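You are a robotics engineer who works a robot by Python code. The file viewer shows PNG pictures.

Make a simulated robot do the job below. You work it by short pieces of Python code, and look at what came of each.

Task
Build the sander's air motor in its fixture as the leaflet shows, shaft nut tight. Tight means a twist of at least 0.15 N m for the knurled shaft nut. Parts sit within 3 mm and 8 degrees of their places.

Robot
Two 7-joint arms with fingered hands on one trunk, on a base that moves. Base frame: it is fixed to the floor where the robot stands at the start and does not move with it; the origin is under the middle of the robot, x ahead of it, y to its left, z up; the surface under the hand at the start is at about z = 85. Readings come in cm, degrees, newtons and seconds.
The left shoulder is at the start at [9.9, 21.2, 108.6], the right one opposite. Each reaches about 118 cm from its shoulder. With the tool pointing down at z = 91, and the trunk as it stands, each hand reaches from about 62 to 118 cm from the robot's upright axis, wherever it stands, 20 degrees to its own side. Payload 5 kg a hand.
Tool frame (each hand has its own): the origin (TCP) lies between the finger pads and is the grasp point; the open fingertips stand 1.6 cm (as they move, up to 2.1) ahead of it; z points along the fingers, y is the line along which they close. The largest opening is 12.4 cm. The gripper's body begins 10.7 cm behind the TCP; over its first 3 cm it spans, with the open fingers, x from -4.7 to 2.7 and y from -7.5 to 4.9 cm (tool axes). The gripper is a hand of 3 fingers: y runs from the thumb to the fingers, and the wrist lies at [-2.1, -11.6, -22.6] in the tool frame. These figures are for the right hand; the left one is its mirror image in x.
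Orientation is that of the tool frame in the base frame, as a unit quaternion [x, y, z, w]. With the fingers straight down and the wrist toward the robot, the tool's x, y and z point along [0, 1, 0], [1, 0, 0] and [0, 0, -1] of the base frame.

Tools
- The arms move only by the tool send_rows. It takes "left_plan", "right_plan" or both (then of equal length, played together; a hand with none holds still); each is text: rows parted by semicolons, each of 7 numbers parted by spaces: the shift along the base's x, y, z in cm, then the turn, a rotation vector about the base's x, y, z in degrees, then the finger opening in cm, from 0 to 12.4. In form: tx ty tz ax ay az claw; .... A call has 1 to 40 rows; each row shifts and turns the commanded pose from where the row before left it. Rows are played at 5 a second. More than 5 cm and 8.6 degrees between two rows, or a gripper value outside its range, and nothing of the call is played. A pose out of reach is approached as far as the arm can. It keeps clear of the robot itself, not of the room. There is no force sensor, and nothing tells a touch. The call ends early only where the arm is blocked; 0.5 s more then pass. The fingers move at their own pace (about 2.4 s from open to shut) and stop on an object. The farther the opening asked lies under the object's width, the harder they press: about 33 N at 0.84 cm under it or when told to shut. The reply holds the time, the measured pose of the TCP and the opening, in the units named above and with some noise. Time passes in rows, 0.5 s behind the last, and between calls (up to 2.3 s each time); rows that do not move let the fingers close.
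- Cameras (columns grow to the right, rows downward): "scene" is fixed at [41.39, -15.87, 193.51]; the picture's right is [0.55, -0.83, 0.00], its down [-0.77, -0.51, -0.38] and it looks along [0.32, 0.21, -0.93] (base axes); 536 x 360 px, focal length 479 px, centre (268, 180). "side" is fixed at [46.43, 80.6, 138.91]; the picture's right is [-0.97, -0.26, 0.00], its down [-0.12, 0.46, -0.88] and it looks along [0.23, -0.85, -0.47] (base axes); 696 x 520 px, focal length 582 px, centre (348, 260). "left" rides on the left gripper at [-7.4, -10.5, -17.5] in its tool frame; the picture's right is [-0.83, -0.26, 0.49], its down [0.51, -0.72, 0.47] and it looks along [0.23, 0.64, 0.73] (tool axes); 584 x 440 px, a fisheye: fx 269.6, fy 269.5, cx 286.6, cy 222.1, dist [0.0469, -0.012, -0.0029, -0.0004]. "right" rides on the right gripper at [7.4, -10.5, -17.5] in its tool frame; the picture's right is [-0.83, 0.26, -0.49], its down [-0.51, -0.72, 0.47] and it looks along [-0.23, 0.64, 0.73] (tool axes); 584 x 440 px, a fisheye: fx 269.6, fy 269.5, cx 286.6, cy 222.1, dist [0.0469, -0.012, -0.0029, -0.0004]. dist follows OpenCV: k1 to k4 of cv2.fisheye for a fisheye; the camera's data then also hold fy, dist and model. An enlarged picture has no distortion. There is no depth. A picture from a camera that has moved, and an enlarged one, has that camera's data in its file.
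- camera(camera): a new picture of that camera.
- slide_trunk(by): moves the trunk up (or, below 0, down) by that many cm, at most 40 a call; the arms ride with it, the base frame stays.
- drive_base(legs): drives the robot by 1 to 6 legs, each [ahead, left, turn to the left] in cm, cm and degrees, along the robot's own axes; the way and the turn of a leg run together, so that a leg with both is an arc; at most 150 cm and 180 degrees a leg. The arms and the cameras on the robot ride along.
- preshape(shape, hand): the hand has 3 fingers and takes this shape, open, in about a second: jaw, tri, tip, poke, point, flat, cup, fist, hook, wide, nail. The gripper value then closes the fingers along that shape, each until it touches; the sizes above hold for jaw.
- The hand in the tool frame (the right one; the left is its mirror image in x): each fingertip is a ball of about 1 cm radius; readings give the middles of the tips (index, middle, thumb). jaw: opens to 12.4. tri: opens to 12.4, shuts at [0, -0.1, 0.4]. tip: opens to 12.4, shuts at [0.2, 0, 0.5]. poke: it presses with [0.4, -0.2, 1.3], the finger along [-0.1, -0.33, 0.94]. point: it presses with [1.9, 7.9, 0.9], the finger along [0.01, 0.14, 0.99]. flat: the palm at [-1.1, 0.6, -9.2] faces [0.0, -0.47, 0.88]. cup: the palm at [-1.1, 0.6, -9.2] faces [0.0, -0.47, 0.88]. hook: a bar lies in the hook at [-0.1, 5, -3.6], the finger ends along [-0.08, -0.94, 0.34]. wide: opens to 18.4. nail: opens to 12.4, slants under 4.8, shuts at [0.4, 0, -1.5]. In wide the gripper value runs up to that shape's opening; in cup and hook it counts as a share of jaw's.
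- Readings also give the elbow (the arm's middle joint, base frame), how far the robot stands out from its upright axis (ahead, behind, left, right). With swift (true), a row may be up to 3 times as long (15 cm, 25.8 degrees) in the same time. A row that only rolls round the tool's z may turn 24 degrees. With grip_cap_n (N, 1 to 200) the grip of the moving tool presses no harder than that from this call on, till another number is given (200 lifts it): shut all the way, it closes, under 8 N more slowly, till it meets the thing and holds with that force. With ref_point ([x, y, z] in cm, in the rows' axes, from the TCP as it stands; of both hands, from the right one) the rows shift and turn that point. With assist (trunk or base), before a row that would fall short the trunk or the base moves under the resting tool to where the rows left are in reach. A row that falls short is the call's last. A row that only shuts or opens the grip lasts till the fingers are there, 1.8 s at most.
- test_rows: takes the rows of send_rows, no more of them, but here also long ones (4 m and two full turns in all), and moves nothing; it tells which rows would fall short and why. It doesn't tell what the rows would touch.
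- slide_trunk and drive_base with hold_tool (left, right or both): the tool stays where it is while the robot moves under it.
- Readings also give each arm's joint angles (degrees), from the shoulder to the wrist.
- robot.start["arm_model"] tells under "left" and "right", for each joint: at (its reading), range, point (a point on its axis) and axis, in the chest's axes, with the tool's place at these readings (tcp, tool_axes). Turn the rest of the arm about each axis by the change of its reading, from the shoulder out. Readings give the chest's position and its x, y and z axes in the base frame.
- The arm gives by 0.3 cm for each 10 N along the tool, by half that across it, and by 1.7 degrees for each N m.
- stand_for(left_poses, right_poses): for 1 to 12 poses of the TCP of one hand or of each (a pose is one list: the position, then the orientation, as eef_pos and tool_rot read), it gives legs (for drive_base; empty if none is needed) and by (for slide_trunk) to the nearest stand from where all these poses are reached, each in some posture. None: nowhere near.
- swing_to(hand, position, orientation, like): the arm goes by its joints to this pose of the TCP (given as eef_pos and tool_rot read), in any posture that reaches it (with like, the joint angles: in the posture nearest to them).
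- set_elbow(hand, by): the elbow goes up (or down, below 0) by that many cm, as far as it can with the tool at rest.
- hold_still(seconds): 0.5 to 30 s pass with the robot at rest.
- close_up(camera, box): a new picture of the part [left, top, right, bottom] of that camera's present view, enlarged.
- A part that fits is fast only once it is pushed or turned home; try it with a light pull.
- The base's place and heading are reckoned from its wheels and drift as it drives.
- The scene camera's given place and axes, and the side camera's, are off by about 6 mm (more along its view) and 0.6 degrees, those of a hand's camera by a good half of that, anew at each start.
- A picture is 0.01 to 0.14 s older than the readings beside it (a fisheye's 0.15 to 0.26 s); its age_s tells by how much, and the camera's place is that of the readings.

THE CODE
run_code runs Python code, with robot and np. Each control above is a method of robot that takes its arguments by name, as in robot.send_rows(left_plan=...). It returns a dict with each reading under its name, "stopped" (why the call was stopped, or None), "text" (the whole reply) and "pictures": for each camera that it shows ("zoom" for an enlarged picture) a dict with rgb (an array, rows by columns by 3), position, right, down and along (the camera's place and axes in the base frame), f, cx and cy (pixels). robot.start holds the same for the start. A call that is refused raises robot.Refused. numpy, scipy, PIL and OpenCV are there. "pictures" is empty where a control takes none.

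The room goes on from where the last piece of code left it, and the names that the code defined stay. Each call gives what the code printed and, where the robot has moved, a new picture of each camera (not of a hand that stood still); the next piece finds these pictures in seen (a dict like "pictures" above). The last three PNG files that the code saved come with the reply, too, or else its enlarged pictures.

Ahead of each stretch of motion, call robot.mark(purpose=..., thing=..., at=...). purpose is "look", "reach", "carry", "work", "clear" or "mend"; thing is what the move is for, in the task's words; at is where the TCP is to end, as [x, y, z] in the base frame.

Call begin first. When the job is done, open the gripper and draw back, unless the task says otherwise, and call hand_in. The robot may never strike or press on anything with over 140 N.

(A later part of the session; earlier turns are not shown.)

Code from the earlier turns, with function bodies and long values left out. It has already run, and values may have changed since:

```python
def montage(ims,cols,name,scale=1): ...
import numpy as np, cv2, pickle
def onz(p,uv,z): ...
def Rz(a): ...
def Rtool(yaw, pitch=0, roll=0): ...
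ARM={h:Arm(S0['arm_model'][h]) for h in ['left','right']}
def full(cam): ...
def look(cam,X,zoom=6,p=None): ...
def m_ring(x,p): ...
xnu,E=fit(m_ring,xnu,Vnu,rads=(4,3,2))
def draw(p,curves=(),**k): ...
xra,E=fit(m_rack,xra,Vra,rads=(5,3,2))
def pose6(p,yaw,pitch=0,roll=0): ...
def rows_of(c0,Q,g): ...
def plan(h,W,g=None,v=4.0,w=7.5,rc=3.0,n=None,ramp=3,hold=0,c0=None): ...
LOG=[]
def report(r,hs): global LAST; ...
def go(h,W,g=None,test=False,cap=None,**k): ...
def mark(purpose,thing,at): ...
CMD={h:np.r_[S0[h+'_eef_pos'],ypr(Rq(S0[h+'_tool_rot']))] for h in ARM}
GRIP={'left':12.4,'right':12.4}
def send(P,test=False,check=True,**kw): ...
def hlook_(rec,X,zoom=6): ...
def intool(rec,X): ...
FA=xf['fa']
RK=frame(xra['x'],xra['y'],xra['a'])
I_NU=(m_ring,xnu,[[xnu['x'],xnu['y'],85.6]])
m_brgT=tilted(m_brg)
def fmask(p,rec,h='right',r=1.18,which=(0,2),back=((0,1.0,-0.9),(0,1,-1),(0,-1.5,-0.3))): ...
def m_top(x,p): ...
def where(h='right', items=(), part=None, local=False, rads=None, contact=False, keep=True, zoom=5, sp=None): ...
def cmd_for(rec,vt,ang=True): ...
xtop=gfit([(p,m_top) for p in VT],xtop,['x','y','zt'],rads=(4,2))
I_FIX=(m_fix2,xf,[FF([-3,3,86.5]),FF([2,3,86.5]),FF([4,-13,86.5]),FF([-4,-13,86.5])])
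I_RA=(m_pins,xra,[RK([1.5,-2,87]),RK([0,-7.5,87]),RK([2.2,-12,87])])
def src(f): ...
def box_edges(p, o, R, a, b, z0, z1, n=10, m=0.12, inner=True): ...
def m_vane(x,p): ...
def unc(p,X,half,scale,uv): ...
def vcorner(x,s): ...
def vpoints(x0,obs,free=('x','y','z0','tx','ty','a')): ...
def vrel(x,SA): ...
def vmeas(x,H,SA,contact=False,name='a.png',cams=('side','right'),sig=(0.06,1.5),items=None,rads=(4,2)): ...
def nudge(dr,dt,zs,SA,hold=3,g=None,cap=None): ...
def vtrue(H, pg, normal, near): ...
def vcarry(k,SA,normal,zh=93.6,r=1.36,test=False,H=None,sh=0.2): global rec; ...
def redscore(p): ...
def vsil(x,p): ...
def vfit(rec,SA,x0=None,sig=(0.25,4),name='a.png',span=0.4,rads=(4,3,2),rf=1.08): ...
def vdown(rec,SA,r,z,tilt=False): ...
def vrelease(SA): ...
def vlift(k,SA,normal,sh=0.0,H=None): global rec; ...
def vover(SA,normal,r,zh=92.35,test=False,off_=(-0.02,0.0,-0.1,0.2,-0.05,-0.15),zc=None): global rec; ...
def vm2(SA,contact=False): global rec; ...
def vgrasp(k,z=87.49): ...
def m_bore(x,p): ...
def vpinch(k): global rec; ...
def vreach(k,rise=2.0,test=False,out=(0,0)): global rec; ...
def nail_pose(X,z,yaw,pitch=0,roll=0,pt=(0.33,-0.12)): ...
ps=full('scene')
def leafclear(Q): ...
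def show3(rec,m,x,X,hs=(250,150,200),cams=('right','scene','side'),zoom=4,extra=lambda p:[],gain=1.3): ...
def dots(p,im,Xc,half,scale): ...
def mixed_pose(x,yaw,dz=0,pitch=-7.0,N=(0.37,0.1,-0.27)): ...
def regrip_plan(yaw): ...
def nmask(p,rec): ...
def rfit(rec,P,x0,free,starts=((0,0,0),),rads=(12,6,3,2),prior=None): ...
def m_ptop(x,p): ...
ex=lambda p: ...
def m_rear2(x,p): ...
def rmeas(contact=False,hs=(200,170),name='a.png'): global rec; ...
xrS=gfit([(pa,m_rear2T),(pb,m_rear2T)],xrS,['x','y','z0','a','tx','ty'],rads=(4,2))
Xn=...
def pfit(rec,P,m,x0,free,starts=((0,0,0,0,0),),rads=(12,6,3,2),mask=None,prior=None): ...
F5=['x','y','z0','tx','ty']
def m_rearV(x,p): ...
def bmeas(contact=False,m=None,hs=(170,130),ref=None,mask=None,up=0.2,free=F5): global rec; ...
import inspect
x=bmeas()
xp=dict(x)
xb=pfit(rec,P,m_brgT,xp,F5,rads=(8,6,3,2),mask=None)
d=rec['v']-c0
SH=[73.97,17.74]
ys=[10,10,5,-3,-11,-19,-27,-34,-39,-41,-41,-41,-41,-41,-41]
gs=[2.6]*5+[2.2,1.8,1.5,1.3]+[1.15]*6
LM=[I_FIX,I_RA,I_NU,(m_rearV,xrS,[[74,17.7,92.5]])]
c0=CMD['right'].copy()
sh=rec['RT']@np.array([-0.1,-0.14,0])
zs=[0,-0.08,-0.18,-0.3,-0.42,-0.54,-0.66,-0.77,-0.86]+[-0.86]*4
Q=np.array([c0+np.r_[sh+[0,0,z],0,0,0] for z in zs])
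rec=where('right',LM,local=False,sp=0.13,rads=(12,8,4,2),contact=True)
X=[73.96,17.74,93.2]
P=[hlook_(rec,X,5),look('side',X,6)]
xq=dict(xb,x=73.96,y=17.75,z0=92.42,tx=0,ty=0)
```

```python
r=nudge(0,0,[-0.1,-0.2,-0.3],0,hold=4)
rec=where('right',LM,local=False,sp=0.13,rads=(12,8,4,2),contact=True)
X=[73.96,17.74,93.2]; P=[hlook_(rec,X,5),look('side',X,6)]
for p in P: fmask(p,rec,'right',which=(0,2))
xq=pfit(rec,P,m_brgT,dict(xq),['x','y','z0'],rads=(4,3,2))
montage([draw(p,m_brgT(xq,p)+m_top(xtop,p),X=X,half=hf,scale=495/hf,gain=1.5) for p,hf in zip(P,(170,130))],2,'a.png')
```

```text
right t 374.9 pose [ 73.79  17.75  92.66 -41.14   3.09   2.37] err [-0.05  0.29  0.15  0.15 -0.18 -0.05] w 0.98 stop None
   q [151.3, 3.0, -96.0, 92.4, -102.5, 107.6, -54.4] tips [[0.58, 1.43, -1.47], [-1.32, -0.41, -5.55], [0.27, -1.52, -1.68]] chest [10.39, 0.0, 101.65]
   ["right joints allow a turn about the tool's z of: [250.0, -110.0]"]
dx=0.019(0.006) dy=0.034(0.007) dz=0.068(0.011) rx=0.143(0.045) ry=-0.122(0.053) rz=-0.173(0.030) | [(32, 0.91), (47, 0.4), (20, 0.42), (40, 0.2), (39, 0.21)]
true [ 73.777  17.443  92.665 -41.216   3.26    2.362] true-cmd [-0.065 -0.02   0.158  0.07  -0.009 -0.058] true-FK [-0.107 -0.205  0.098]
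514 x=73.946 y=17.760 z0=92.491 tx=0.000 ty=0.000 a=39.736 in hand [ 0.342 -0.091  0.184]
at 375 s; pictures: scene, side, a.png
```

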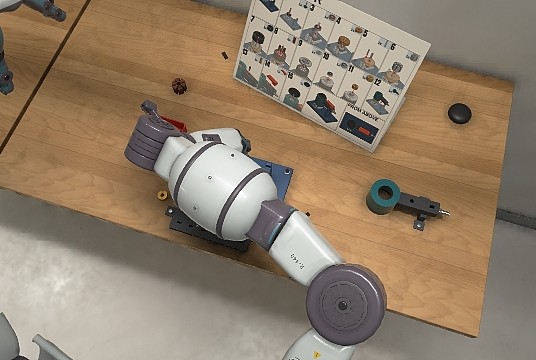

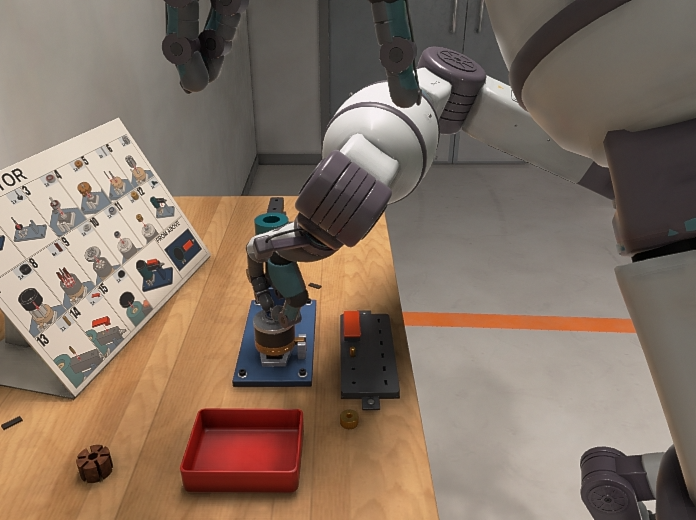

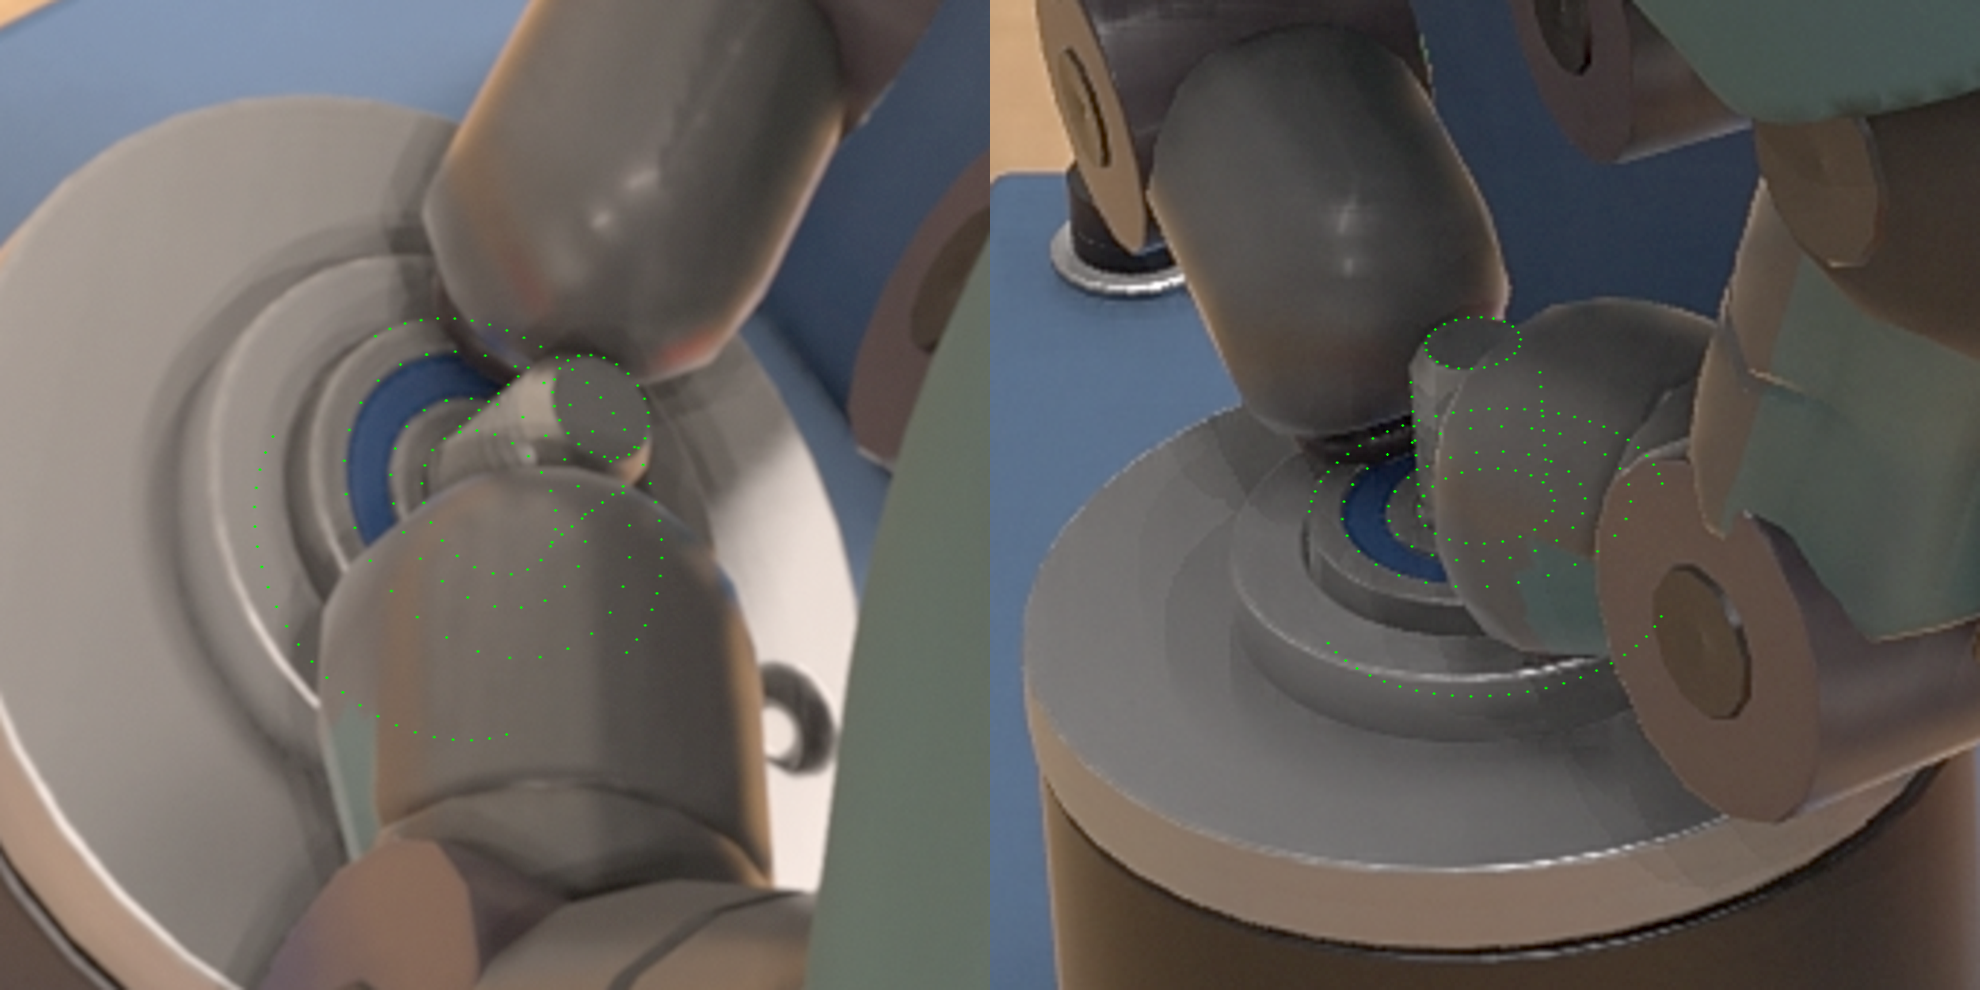

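```python
xbS=dict(xq)
for L in LOG:
    if L.get('right_shape') in('tri',): print(L['t'],L['right_gripper_width'],L['right_fingertips'],np.round(L['cmd']['right'],1))
print(xnu); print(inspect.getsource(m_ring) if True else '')
X=[xnu['x'],xnu['y'],85.6]; p1=look('side',X,6); p2=look('scene',X,6)
z=robot.close_up(camera='right',box=[240,45,340,120])['pictures']['zoom']
from PIL import Image
im=Image.fromarray(z['rgb']); print(im.size); im.resize((1200,900),Image.BICUBIC).save('b.png')
montage([draw(p,[],X=X,half=hf,scale=495/hf,gain=1.5) for p,hf in zip([p1,p2],(90,60))],2,'a.png')
```

```text
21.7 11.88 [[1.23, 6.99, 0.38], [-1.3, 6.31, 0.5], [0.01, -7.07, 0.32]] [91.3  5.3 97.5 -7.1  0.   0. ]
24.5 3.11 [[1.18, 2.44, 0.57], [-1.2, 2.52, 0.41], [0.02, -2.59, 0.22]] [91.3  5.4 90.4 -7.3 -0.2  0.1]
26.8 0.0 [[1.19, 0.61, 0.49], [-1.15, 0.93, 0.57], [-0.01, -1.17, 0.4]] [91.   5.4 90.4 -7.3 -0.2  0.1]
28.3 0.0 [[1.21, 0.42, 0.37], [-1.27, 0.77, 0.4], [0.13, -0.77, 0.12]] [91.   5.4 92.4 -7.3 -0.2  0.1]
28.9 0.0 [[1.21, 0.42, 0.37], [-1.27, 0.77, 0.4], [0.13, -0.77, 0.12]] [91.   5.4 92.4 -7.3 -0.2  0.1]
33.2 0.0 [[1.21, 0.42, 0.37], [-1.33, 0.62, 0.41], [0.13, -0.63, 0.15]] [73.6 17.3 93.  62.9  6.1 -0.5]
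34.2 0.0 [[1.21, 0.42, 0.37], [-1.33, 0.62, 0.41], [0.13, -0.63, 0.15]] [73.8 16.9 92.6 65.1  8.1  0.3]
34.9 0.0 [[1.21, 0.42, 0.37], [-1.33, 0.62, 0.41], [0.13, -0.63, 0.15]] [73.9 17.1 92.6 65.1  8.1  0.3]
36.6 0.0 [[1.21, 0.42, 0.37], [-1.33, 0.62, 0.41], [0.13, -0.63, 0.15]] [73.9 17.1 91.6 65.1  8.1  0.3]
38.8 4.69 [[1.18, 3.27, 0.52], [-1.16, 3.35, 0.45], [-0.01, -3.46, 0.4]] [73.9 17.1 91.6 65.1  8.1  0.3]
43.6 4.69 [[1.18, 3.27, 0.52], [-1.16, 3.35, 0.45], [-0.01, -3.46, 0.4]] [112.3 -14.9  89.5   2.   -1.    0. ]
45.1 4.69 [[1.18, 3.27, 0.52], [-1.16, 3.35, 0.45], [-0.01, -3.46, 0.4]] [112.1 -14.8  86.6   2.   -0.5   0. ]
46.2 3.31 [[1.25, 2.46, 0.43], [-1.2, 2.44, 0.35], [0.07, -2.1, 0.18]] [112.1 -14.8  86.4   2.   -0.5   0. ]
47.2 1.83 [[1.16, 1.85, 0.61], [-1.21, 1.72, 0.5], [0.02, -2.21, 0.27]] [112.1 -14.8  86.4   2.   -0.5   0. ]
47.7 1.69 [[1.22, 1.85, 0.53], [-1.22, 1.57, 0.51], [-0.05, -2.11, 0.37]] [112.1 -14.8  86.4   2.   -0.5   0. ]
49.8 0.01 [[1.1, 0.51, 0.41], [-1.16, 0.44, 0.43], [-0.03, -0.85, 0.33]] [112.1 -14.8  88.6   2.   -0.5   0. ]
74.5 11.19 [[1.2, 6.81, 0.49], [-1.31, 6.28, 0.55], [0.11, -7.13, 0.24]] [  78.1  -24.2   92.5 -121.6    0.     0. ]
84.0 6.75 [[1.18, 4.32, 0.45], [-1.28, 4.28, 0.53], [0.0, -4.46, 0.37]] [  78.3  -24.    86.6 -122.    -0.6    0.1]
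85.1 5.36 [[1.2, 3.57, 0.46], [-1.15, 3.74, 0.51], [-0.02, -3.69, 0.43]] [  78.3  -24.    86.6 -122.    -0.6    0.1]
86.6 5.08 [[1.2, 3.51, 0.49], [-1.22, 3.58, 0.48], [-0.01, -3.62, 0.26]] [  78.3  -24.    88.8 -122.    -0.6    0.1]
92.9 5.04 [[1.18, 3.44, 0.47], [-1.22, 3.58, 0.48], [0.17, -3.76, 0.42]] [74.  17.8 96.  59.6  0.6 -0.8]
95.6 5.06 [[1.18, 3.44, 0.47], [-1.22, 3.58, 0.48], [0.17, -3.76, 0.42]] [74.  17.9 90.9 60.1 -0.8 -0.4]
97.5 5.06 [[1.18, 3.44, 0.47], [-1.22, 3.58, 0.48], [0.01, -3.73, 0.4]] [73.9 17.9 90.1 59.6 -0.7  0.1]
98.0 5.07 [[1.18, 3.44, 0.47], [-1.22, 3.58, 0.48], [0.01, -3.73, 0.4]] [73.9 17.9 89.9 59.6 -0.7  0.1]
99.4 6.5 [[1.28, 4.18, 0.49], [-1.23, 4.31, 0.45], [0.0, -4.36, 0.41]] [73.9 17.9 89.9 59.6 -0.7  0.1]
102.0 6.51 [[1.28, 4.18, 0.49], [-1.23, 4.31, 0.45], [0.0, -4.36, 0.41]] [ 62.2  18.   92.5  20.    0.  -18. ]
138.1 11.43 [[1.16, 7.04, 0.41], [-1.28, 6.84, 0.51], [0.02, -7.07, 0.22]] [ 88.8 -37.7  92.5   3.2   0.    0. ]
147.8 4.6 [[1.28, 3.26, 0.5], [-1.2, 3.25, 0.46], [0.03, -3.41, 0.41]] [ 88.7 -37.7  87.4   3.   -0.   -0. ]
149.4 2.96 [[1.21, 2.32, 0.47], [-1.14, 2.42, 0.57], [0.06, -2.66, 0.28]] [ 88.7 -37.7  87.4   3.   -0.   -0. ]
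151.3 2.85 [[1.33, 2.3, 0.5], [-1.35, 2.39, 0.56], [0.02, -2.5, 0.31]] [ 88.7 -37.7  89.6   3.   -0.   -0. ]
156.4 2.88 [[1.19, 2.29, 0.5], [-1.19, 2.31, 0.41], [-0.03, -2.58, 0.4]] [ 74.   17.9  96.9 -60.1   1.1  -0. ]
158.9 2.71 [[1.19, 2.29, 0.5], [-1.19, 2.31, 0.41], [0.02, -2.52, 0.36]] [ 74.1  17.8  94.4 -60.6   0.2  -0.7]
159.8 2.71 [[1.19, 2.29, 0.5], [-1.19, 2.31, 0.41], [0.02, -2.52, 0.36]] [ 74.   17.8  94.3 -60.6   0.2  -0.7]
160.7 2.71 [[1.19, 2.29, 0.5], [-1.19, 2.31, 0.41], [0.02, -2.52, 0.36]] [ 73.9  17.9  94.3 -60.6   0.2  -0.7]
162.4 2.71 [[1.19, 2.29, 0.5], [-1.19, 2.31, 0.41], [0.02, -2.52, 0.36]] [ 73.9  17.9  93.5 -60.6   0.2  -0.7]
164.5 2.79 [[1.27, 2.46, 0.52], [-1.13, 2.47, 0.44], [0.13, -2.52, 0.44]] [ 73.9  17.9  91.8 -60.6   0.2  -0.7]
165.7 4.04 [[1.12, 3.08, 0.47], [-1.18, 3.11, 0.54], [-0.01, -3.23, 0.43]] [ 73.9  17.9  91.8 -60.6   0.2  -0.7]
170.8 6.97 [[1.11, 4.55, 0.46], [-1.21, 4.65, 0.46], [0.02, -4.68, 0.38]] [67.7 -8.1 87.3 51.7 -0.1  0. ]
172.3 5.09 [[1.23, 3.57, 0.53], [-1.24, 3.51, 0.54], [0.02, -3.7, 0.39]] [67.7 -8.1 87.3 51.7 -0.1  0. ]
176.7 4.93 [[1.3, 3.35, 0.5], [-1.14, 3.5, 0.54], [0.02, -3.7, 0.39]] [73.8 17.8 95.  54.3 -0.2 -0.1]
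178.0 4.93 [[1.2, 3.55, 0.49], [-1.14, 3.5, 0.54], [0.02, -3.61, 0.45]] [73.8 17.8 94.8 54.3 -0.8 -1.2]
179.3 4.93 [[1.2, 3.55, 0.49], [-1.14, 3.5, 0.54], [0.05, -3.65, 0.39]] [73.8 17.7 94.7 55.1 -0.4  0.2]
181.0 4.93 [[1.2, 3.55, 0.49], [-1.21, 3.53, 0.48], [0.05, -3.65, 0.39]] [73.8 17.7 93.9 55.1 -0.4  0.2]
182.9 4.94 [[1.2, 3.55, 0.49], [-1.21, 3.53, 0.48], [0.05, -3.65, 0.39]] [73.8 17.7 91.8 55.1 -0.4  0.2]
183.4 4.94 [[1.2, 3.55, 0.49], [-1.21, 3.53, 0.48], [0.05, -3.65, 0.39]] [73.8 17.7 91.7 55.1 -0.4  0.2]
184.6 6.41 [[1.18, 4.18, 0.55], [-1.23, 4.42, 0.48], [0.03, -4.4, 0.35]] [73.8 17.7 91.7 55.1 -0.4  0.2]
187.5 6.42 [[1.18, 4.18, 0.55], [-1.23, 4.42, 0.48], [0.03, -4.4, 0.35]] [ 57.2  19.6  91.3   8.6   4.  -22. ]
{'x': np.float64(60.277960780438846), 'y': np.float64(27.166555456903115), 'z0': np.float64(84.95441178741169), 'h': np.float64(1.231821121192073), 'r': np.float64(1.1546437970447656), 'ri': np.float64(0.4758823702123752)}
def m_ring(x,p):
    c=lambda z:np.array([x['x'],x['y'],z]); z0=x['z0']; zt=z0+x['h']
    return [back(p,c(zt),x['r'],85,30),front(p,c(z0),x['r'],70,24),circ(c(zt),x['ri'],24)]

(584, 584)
at 375 s; pictures: b.png, a.png
```

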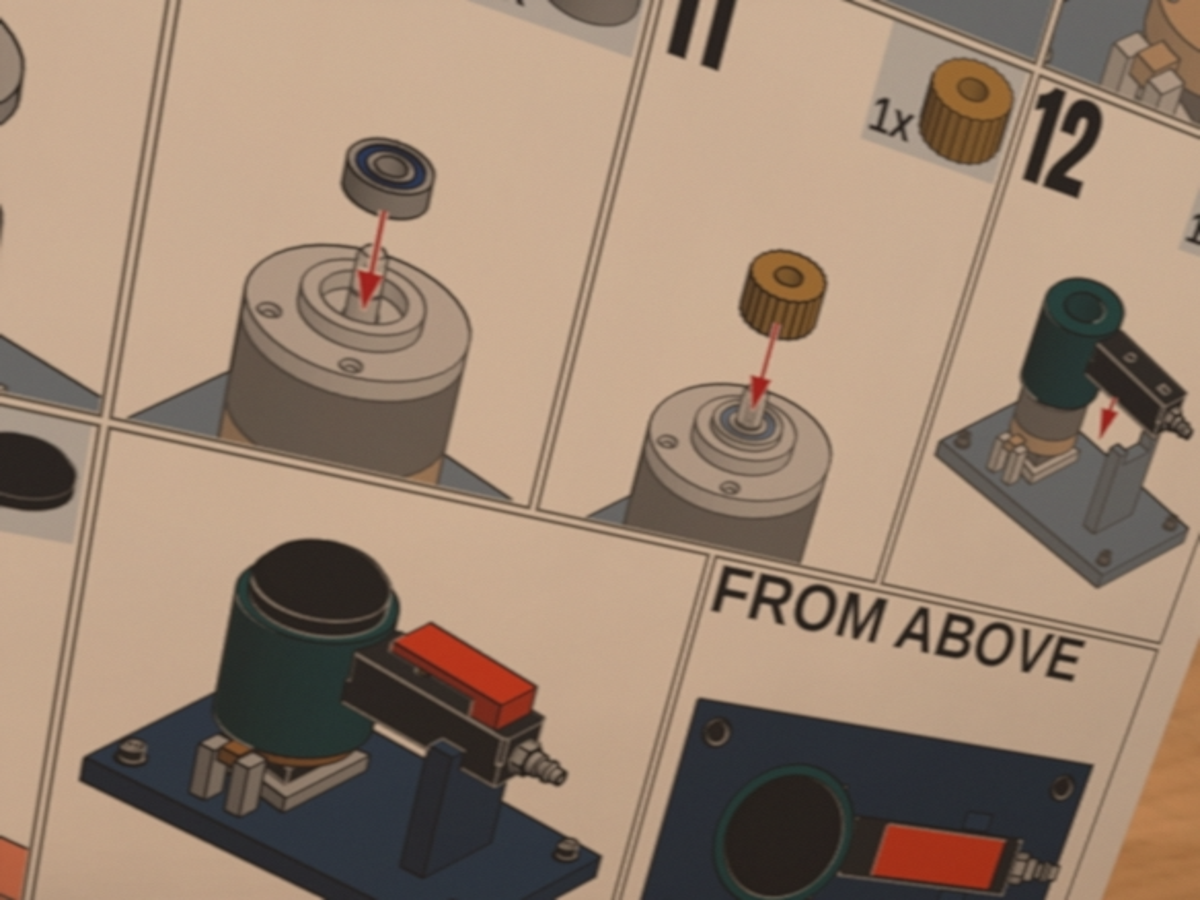

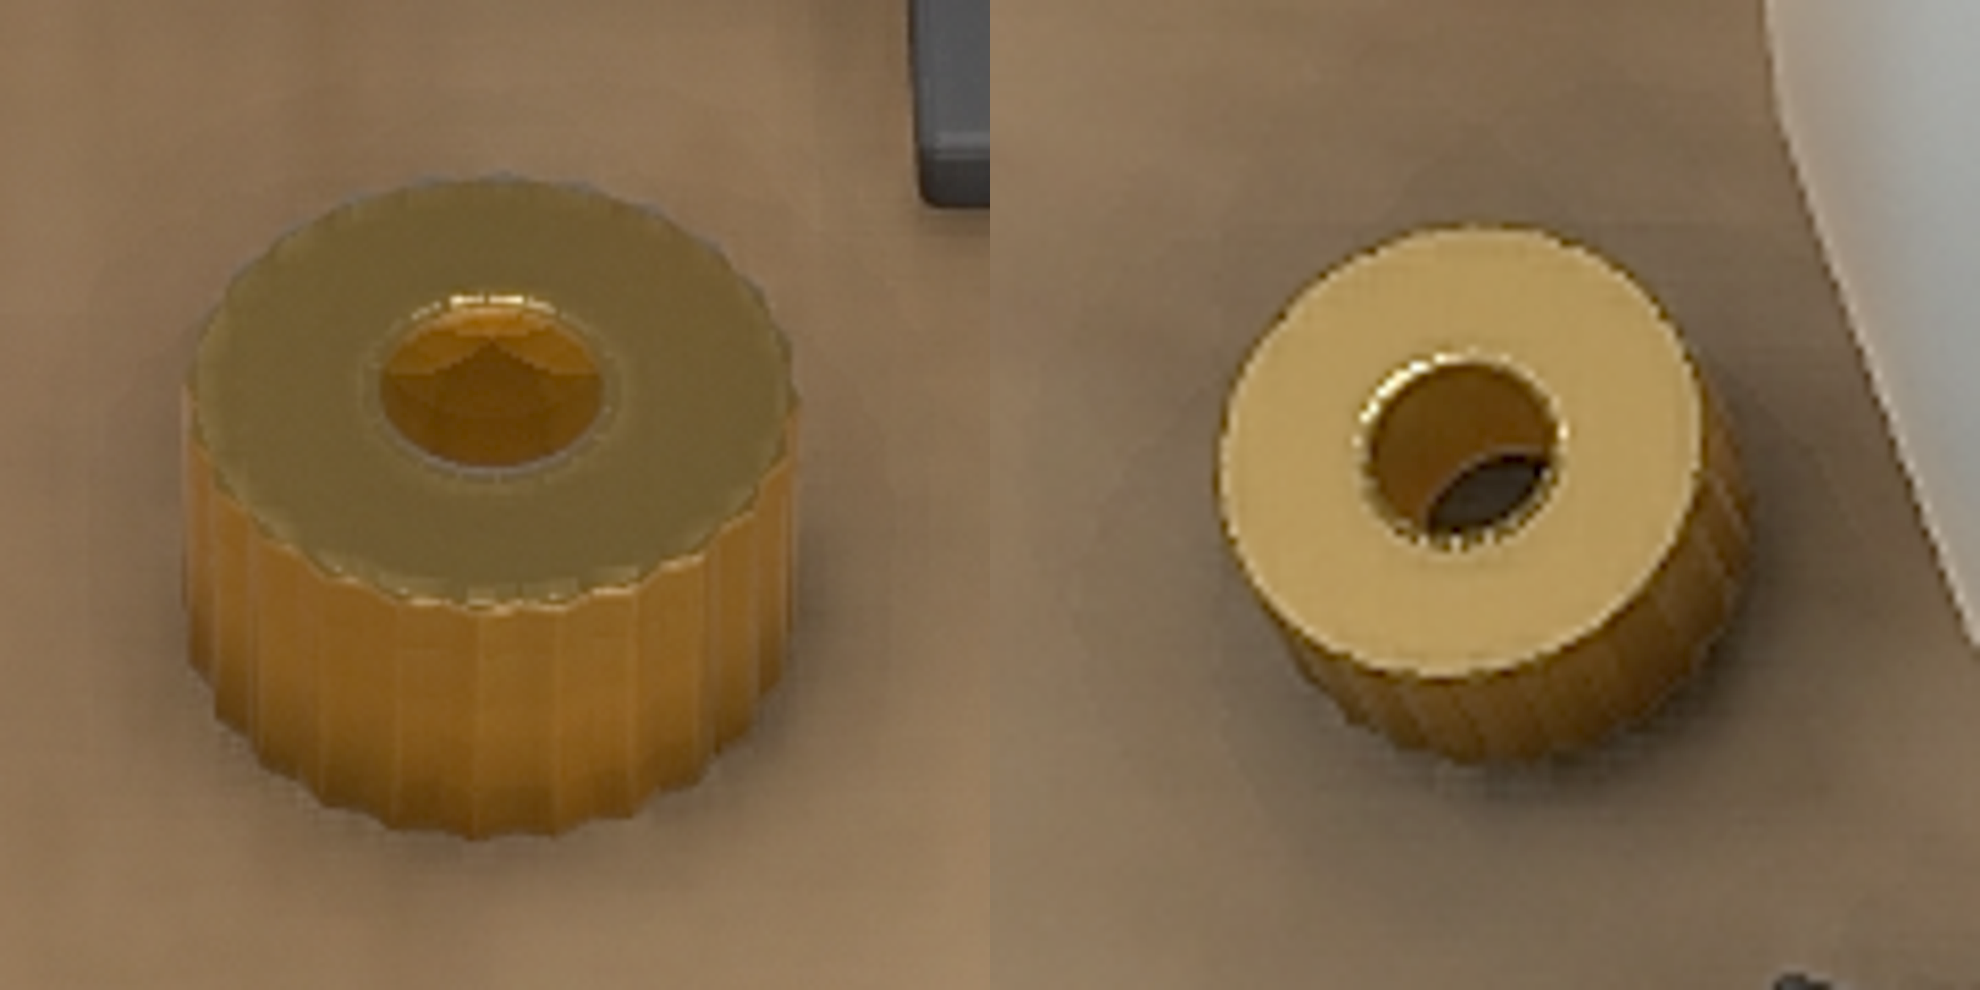

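```python
print(xra); 
Xn=np.array([xnu['x'],xnu['y'],0]); print('nut in rack frame',Rz(-FA)@(Xn-np.r_[RK([0,0])[:2] if np.ndim(RK([0,0]))==1 else RK([0,0])[0][:2],0]))
ps=full('side'); 
for uv,z in (((341,397),86.35),((400,396),86.35),((362,408),85.3),((381,408),85.3),((305,412),88),((298,490),88)): print(uv,np.round(onz(ps,uv,z),1))
for yaw in (16,35,50):
    print(yaw,end=' '); go('right',[pose6([73.8,17.5,96.5],-41,3,2),pose6([62,26,95],yaw,2,0),pose6([60.3,27.1,86.6],yaw,2,0)],test=True)
print(ARM['right'].rng)
```

```text
{'x': np.float64(57.1115549641705), 'y': np.float64(19.60951449311811), 'a': np.float64(16.081503186429142), 'zr': np.float64(86.34416600241173), 'px': np.float64(4.404613167385673), 'py': np.float64(0.004147639004690494), 'pr': np.float64(0.24913342681222378), 'phr': np.float64(0.3484062518352859), 'zp': np.float64(88.8511965444801), 'vr': np.float64(0.37362526351352127), 'zv': np.float64(87.61565553639332), 'vt': np.float64(0.14523904810223004), 'vw': np.float64(0.4819374632417157), 'zt': np.float64(87.67711781814937), 'lx': np.float64(4.393237338837434), 'ly': np.float64(-12.499649355206898), 'la': np.float64(1.2225030729568147), 'lb': np.float64(3.2704212616115984), 'zl': np.float64(87.47562739371762)}
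Traceback (most recent call last):
  File "code215", line 2, in <module>
    Xn=np.array([xnu['x'],xnu['y'],0]); print('nut in rack frame',Rz(-FA)@(Xn-np.r_[RK([0,0])[:2] if np.ndim(RK([0,0]))==1 else RK([0,0])[0][:2],0]))
                                                                                                             ~~^^^^^^^
ValueError: matmul: Input operand 1 has a mismatch in its core dimension 0, with gufunc signature (n?,k),(k,m?)->(n?,m?) (size 3 is different from 2)
at 375 s; pictures: none, as the robot has not moved
```

```python
ps=full('side'); 
for uv,z in (((341,397),86.35),((400,396),86.35),((362,408),85.3),((381,408),85.3),((305,412),88),((298,490),88)): print(uv,np.round(onz(ps,uv,z),1))
for yaw in (16,35,50):
    print(yaw,end=' '); go('right',[pose6([73.8,17.5,96.5],-41,3,2),pose6([62,26,95],yaw,2,0),pose6([60.3,27.1,86.6],yaw,2,0)],test=True)
print(ARM['right'].rng)
# yaw sweep at the shaft
def trows(c0,Ws):
    Q=np.array(Ws); r=robot.test_rows(right_plan=';'.join(rows_of(c0,Q,np.full(len(Q),GRIP['right'])))); return r['text']
c=CMD['right']
print(trows(c,[pose6([73.9,17.7,95],y,1.5,0) for y in list(range(-40,71,10))]))
print(trows(c,[pose6([73.9,17.7,95],y,1.5,0) for y in list(range(-40,-300,-10))]))
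```

```text
(341, 397) [62.2 24.3 86.4]
(400, 396) [54.7 22.  86.4]
(362, 408) [59.3 24.5 85.3]
(381, 408) [56.9 23.8 85.3]
(305, 412) [65.3 29.9 88. ]
(298, 490) [62.2 41.2 88. ]
16 14 rows: ok
35 16 rows: ok
50 18 rows: ok
[[ -66.  170.]
 [ -23.  147.]
 [-147.  147.]
 [   2.  144.]
 [-164.  164.]
 [-115.  115.]
 [-172.  172.]]
every row is in reach
right fingertips at the last pose, as now bent (base frame): [[73.8, 19.6, 96.5], [74.9, 17.1, 100.6], [73.1, 16.6, 96.7]]
every row is in reach
right fingertips at the last pose, as now bent (base frame): [[73.8, 19.6, 96.5], [74.9, 17.1, 100.6], [73.1, 16.6, 96.7]]
at 375 s; pictures: scene, side
```

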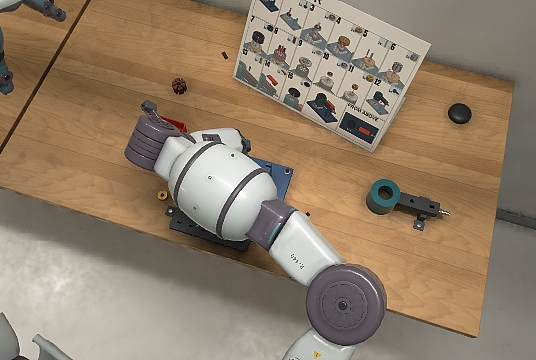

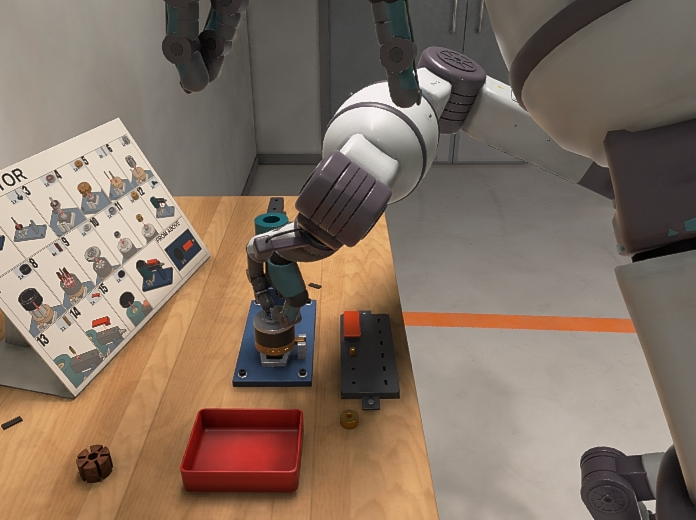

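```python
c0=CMD['right'].copy()
mark('clear','blue bearing',[73.8,17.5,96])
Q,g=plan('right',[c0+[0,0,3.6,0,0,0],pose6([62.3,25.6,95.0],12,1.8,0)],2.4,rc=2.0,v=3.0)
send({'right':(Q[:3],g[:3])},test=True)
print(np.round(Q,1))
mark('reach','knurled shaft nut',[60.2,27.1,86.6])
r=send({'right':(Q,g)},grip_cap_n=10)
r=robot.preshape(shape='tri',hand='right'); GRIP['right']=12.4; report(r,['right'])
def tri_pose(X,z,yaw,pitch=1.8,roll=0,pt=(0.0,0.15)):
    return pose6(np.r_[np.array(X[:2])-(Rtool(yaw,pitch,roll)@np.r_[pt,0])[:2],z],yaw,pitch,roll)
T=tri_pose([xnu['x'],xnu['y']],90.3,12)+[0.05,0.05,0,-0.3,0,0]
r=go('right',[T],g=3.7,n=9,hold=3)
rec=where('right',[I_FIX,I_RA,I_NU],rads=(14,8,4,2))
X=[xnu['x'],xnu['y'],85.8]; P=[hlook_(rec,X,4),look('side',[X[0],X[1],87.5],4)]
montage([draw(p,m_ring(xnu,p),X=X,half=hf,scale=495/hf,gain=1.3) for p,hf in zip(P,(200,260))],2,'a.png')
print('nut in tool',intool(rec,[xnu['x'],xnu['y'],86.1]))
```

```text
3 rows: ok
[[ 73.8  17.5  93.  -41.3   3.3   2.4]
 [ 73.8  17.5  94.3 -41.3   3.3   2.4]
 [ 73.2  17.9  96.  -38.2   3.2   2.3]
 [ 71.7  19.   95.9 -31.5   3.    2. ]
 [ 70.3  20.   95.8 -24.8   2.8   1.7]
 [ 68.8  21.   95.6 -18.1   2.6   1.4]
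 [ 67.4  22.   95.5 -11.4   2.4   1.1]
 [ 65.9  23.   95.3  -4.7   2.3   0.8]
 [ 64.5  24.1  95.2   2.    2.1   0.5]
 [ 63.3  24.9  95.1   7.5   1.9   0.2]
 [ 62.5  25.4  95.   10.9   1.8   0.1]
 [ 62.3  25.6  95.   12.    1.8   0. ]]
right t 377.7 pose [62.37 25.7  95.02 12.09  1.88  0.05] err [0.07 0.1  0.02 0.09 0.08 0.05] w 2.5 stop None
   q [151.4, 6.3, -88.0, 108.2, -107.5, 87.8, -88.6] tips [[0.48, 2.23, -1.4], [-1.32, -0.41, -5.55], [0.32, -2.32, -1.6]] chest [10.41, -0.02, 101.64]
   ["right joints allow a turn about the tool's z of: [290.0, -70.0]"]
right t 378.6 pose [62.38 25.71 95.01 12.01  1.66  0.31] err [ 0.08  0.11  0.01  0.01 -0.14  0.31] w 11.49 stop None
   q [151.4, 6.3, -88.0, 108.2, -107.4, 87.8, -88.6] tips [[1.15, 6.66, 0.43], [-1.16, 6.3, 0.67], [0.13, -6.95, 0.32]] chest [10.41, 0.0, 101.64]
right t 381.8 pose [60.23 27.35 90.24 12.01  1.66  0.31] err [ 0.05  0.16 -0.06  0.31 -0.14  0.31] w 3.78 stop None
   q [149.1, 3.7, -90.5, 110.4, -110.7, 87.7, -83.4] tips [[1.24, 2.74, 0.58], [-1.22, 2.83, 0.42], [-0.06, -2.82, 0.29]] chest [10.41, 0.0, 101.64]
   ["right joints allow a turn about the tool's z of: [280.0, -70.0]"]
dx=0.033(0.019) dy=-0.030(0.011) dz=-0.016(0.030) rx=-0.049(0.064) ry=0.004(0.096) rz=0.257(0.043) | [(23, 0.06), (38, 0.22), (40, 1.03)]
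true [60.174 27.165 90.307 12.1    1.746  0.085] true-cmd [-0.007 -0.02   0.007  0.4   -0.054  0.085] true-FK [-0.052 -0.176  0.057]
nut in tool [-0.026 -0.027  4.208]
at 382 s; pictures: scene, right, side, a.png
```

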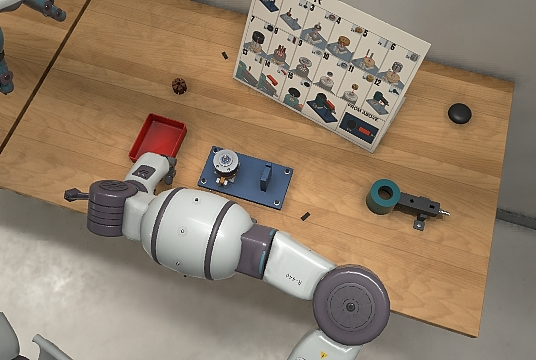

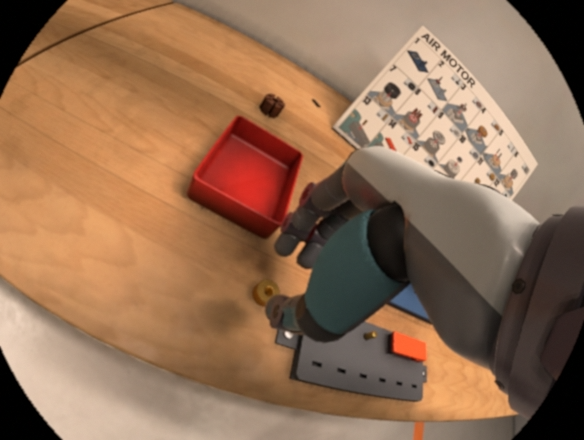

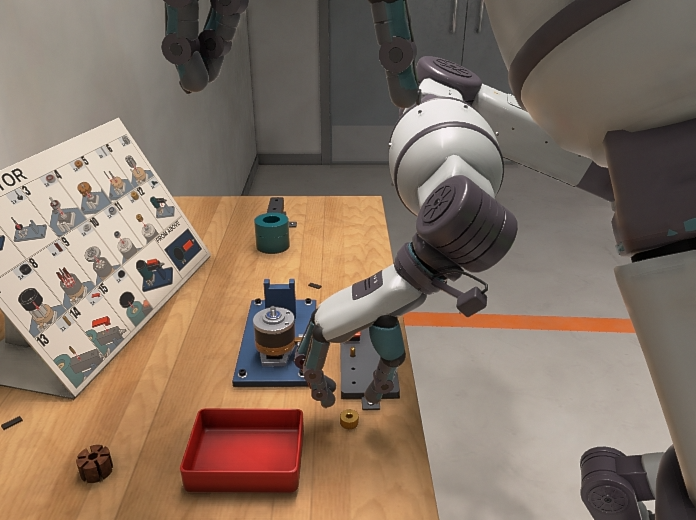

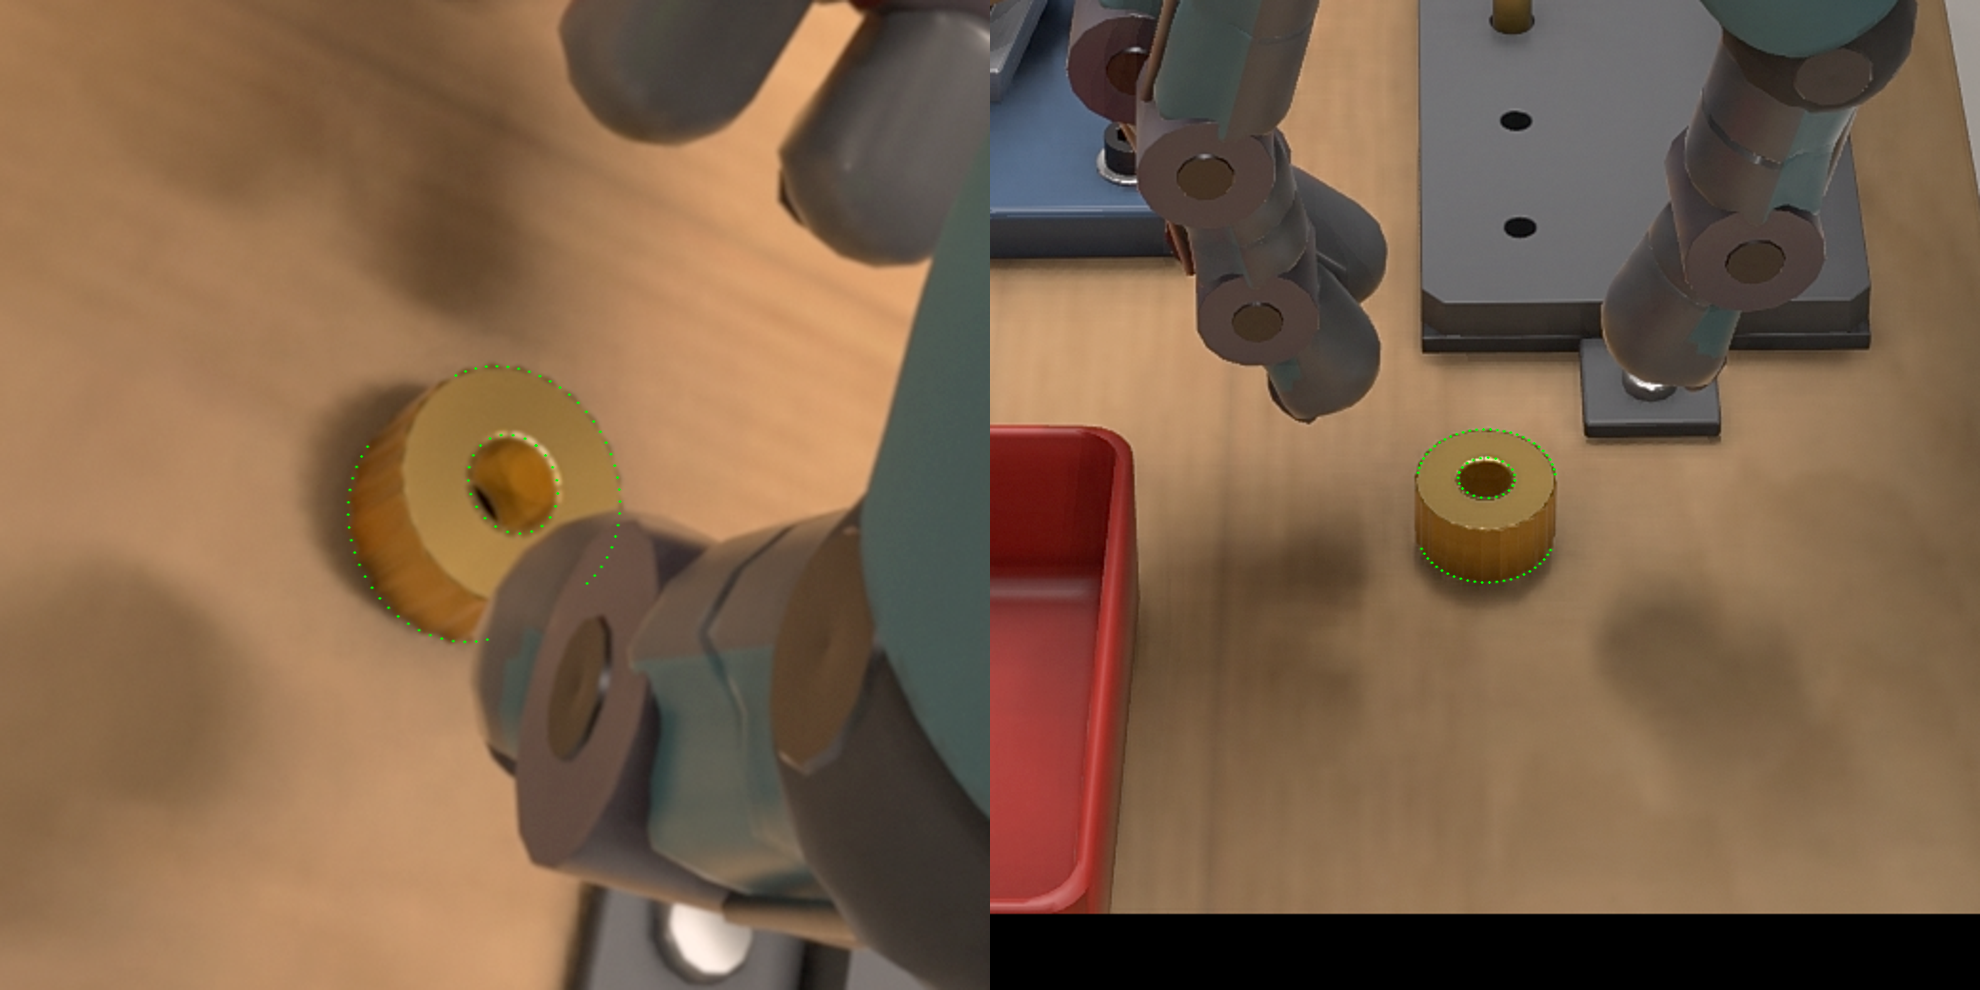

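```python
T=cmd_for(rec,tri_pose([xnu['x'],xnu['y']],86.58,12.1,1.75,0.08,pt=(0,0.15)))
print(T-CMD['right'])
r=go('right',[T],n=6,hold=3)
rec=where('right',[I_FIX,I_RA,I_NU],rads=(10,6,4,2))
X=[xnu['x'],xnu['y'],85.8]; P=[hlook_(rec,X,4),look('side',[X[0],X[1],86.2],6)]
montage([draw(p,m_ring(xnu,p),X=X,half=hf,scale=495/hf,gain=1.3) for p,hf in zip(P,(200,200))],2,'a.png')
print('nut in tool',intool(rec,[xnu['x'],xnu['y'],86.1]))
```

```text
[-0.043 -0.03  -3.727 -0.     0.004 -0.005]
right t 383.7 pose [60.09 27.49 86.73 12.09  1.48  0.17] err [-0.05  0.33  0.16  0.39 -0.32  0.17] w 3.7 stop None
   q [146.8, 3.3, -92.9, 111.3, -113.6, 86.6, -81.6] tips [[1.24, 2.74, 0.58], [-1.22, 2.83, 0.42], [0.04, -2.89, 0.34]] chest [10.38, -0.02, 101.65]
   ["right joints allow a turn about the tool's z of: [280.0, -70.0]"]
dx=-0.040(0.018) dy=0.065(0.010) dz=0.116(0.023) rx=0.083(0.059) ry=0.023(0.098) rz=0.088(0.056) | [(20, 0.56), (2, 0.67), (13, 0.28), (12, 0.39)]
true [60.076 27.242 86.735 12.27   1.642  0.199] true-cmd [-0.062  0.086  0.162  0.57  -0.162  0.205] true-FK [-0.07  -0.173  0.115]
nut in tool [-0.119  0.163  0.639]
at 384 s; pictures: scene, right, side, a.png
```

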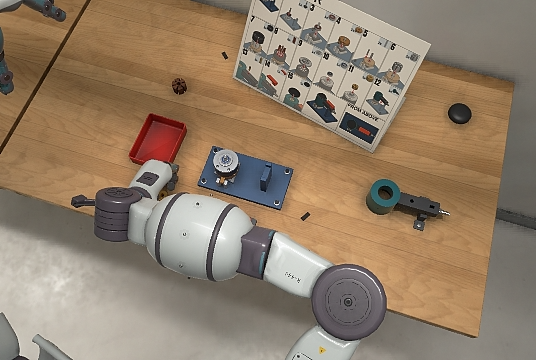

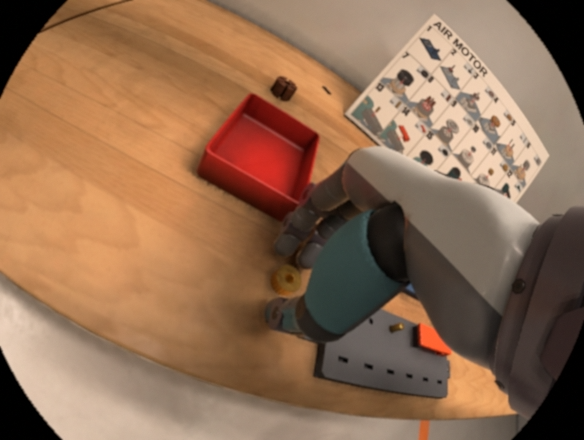

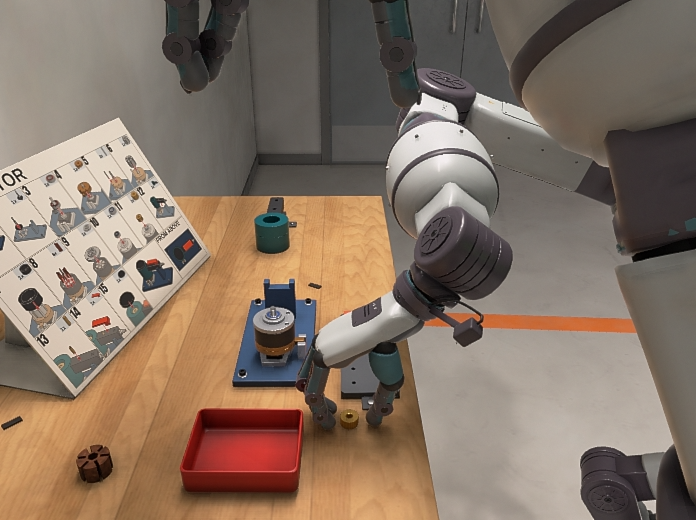

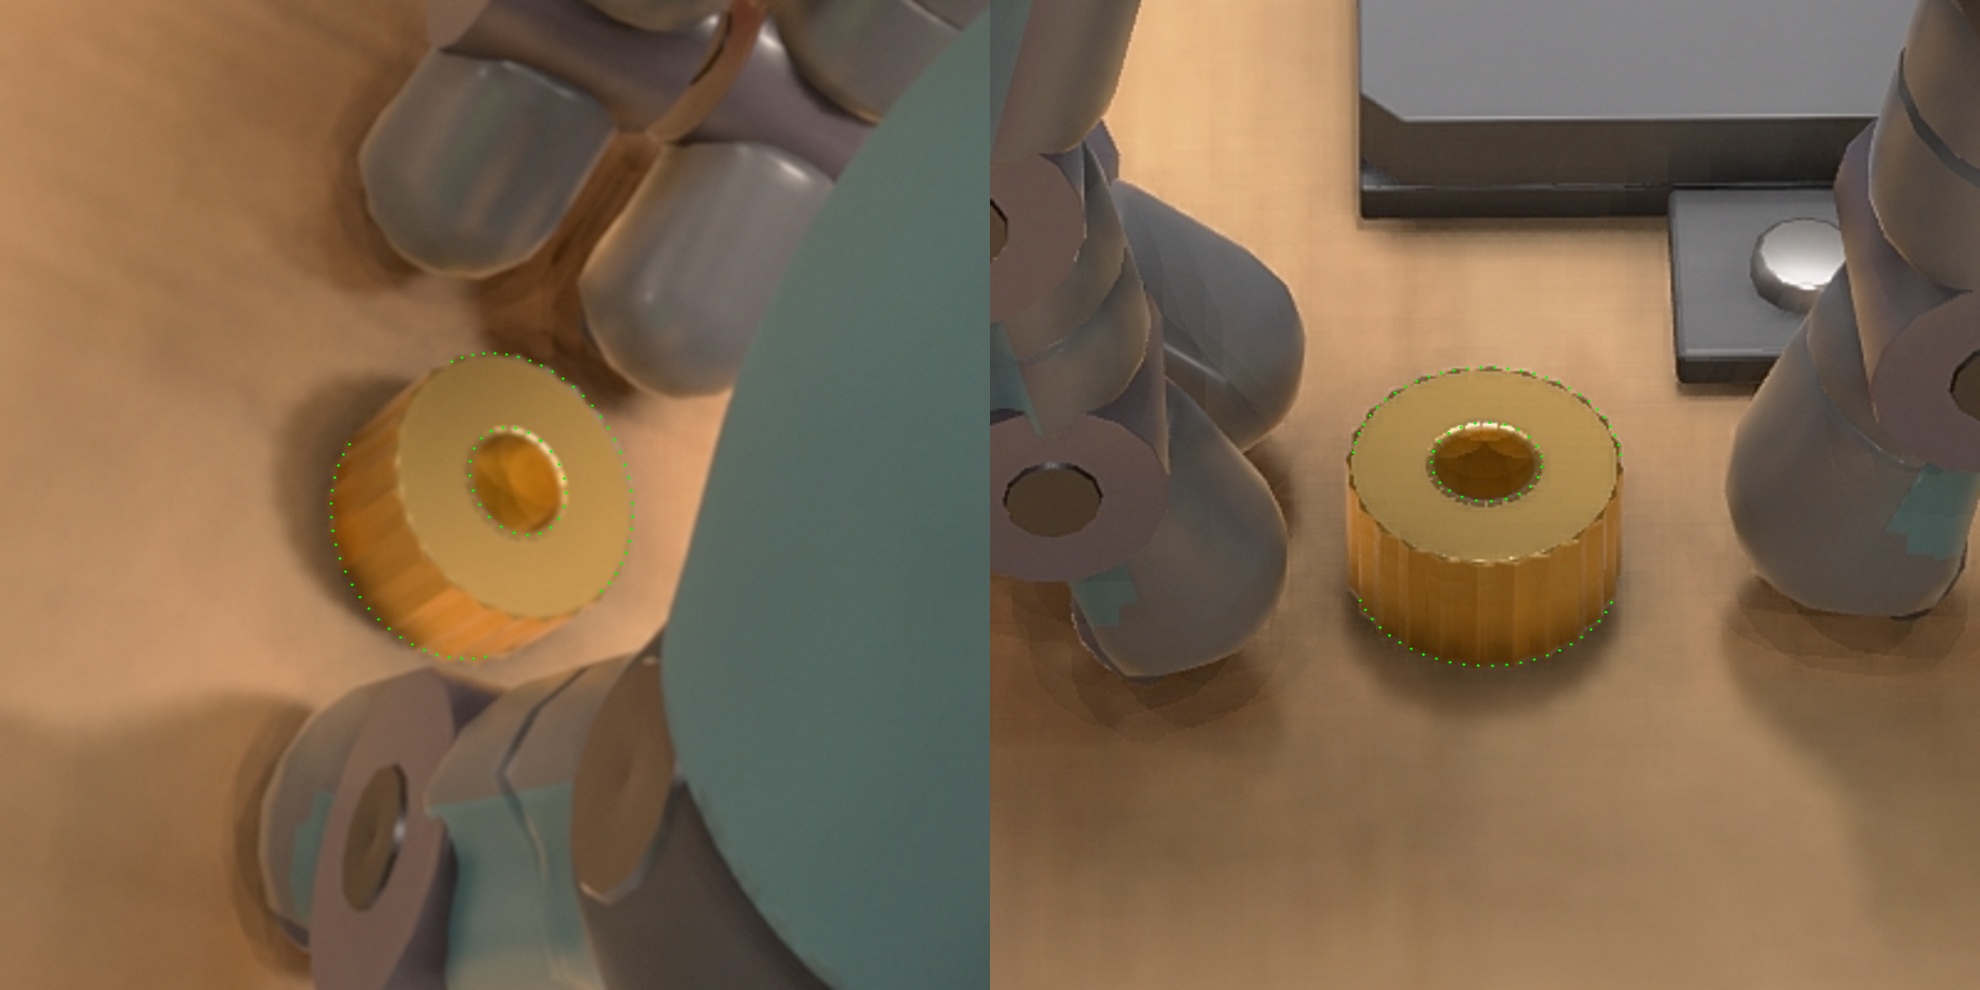

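```python
r=nudge(0.0,-0.06,[-0.08,-0.15],0,hold=4,g=2.6)
rec=where('right',[I_FIX,I_RA,I_NU+(1,)],rads=(10,6,4,2),contact=True)
X=[xnu['x'],xnu['y'],85.8]; P=[hlook_(rec,X,4),look('side',[X[0],X[1],86.2],6)]
montage([draw(p,m_ring(xnu,p),X=X,half=hf,scale=495/hf,gain=1.3) for p,hf in zip(P,(200,200))],2,'a.png')
print('nut in tool',intool(rec,[xnu['x'],xnu['y'],86.1]))
```

```text
right t 385.4 pose [60.21 27.45 86.58 11.61  1.7  -0.09] err [ 0.07  0.35  0.16 -0.09 -0.1  -0.09] w 2.37 stop None
   q [146.9, 3.0, -93.1, 111.2, -113.6, 87.1, -81.3] tips [[1.21, 2.02, 0.41], [-1.18, 1.97, 0.47], [0.04, -1.63, 0.21]] chest [10.38, -0.01, 101.65]
   ["right joints allow a turn about the tool's z of: [280.0, -70.0]"]
dx=0.025(0.018) dy=-0.035(0.010) dz=-0.013(0.024) rx=-0.050(0.061) ry=0.024(0.098) rz=0.096(0.059) | [(21, 0.49), (1, 0.19), (12, 0.41), (26, 0.98)]
true [60.096 27.175 86.589 12.017  1.729 -0.175] true-cmd [-0.042  0.079  0.166  0.317 -0.075 -0.169] true-FK [-0.045 -0.208  0.102]
nut in tool [-0.044  0.162  0.494]
at 385 s; pictures: scene, right, side, a.png
```

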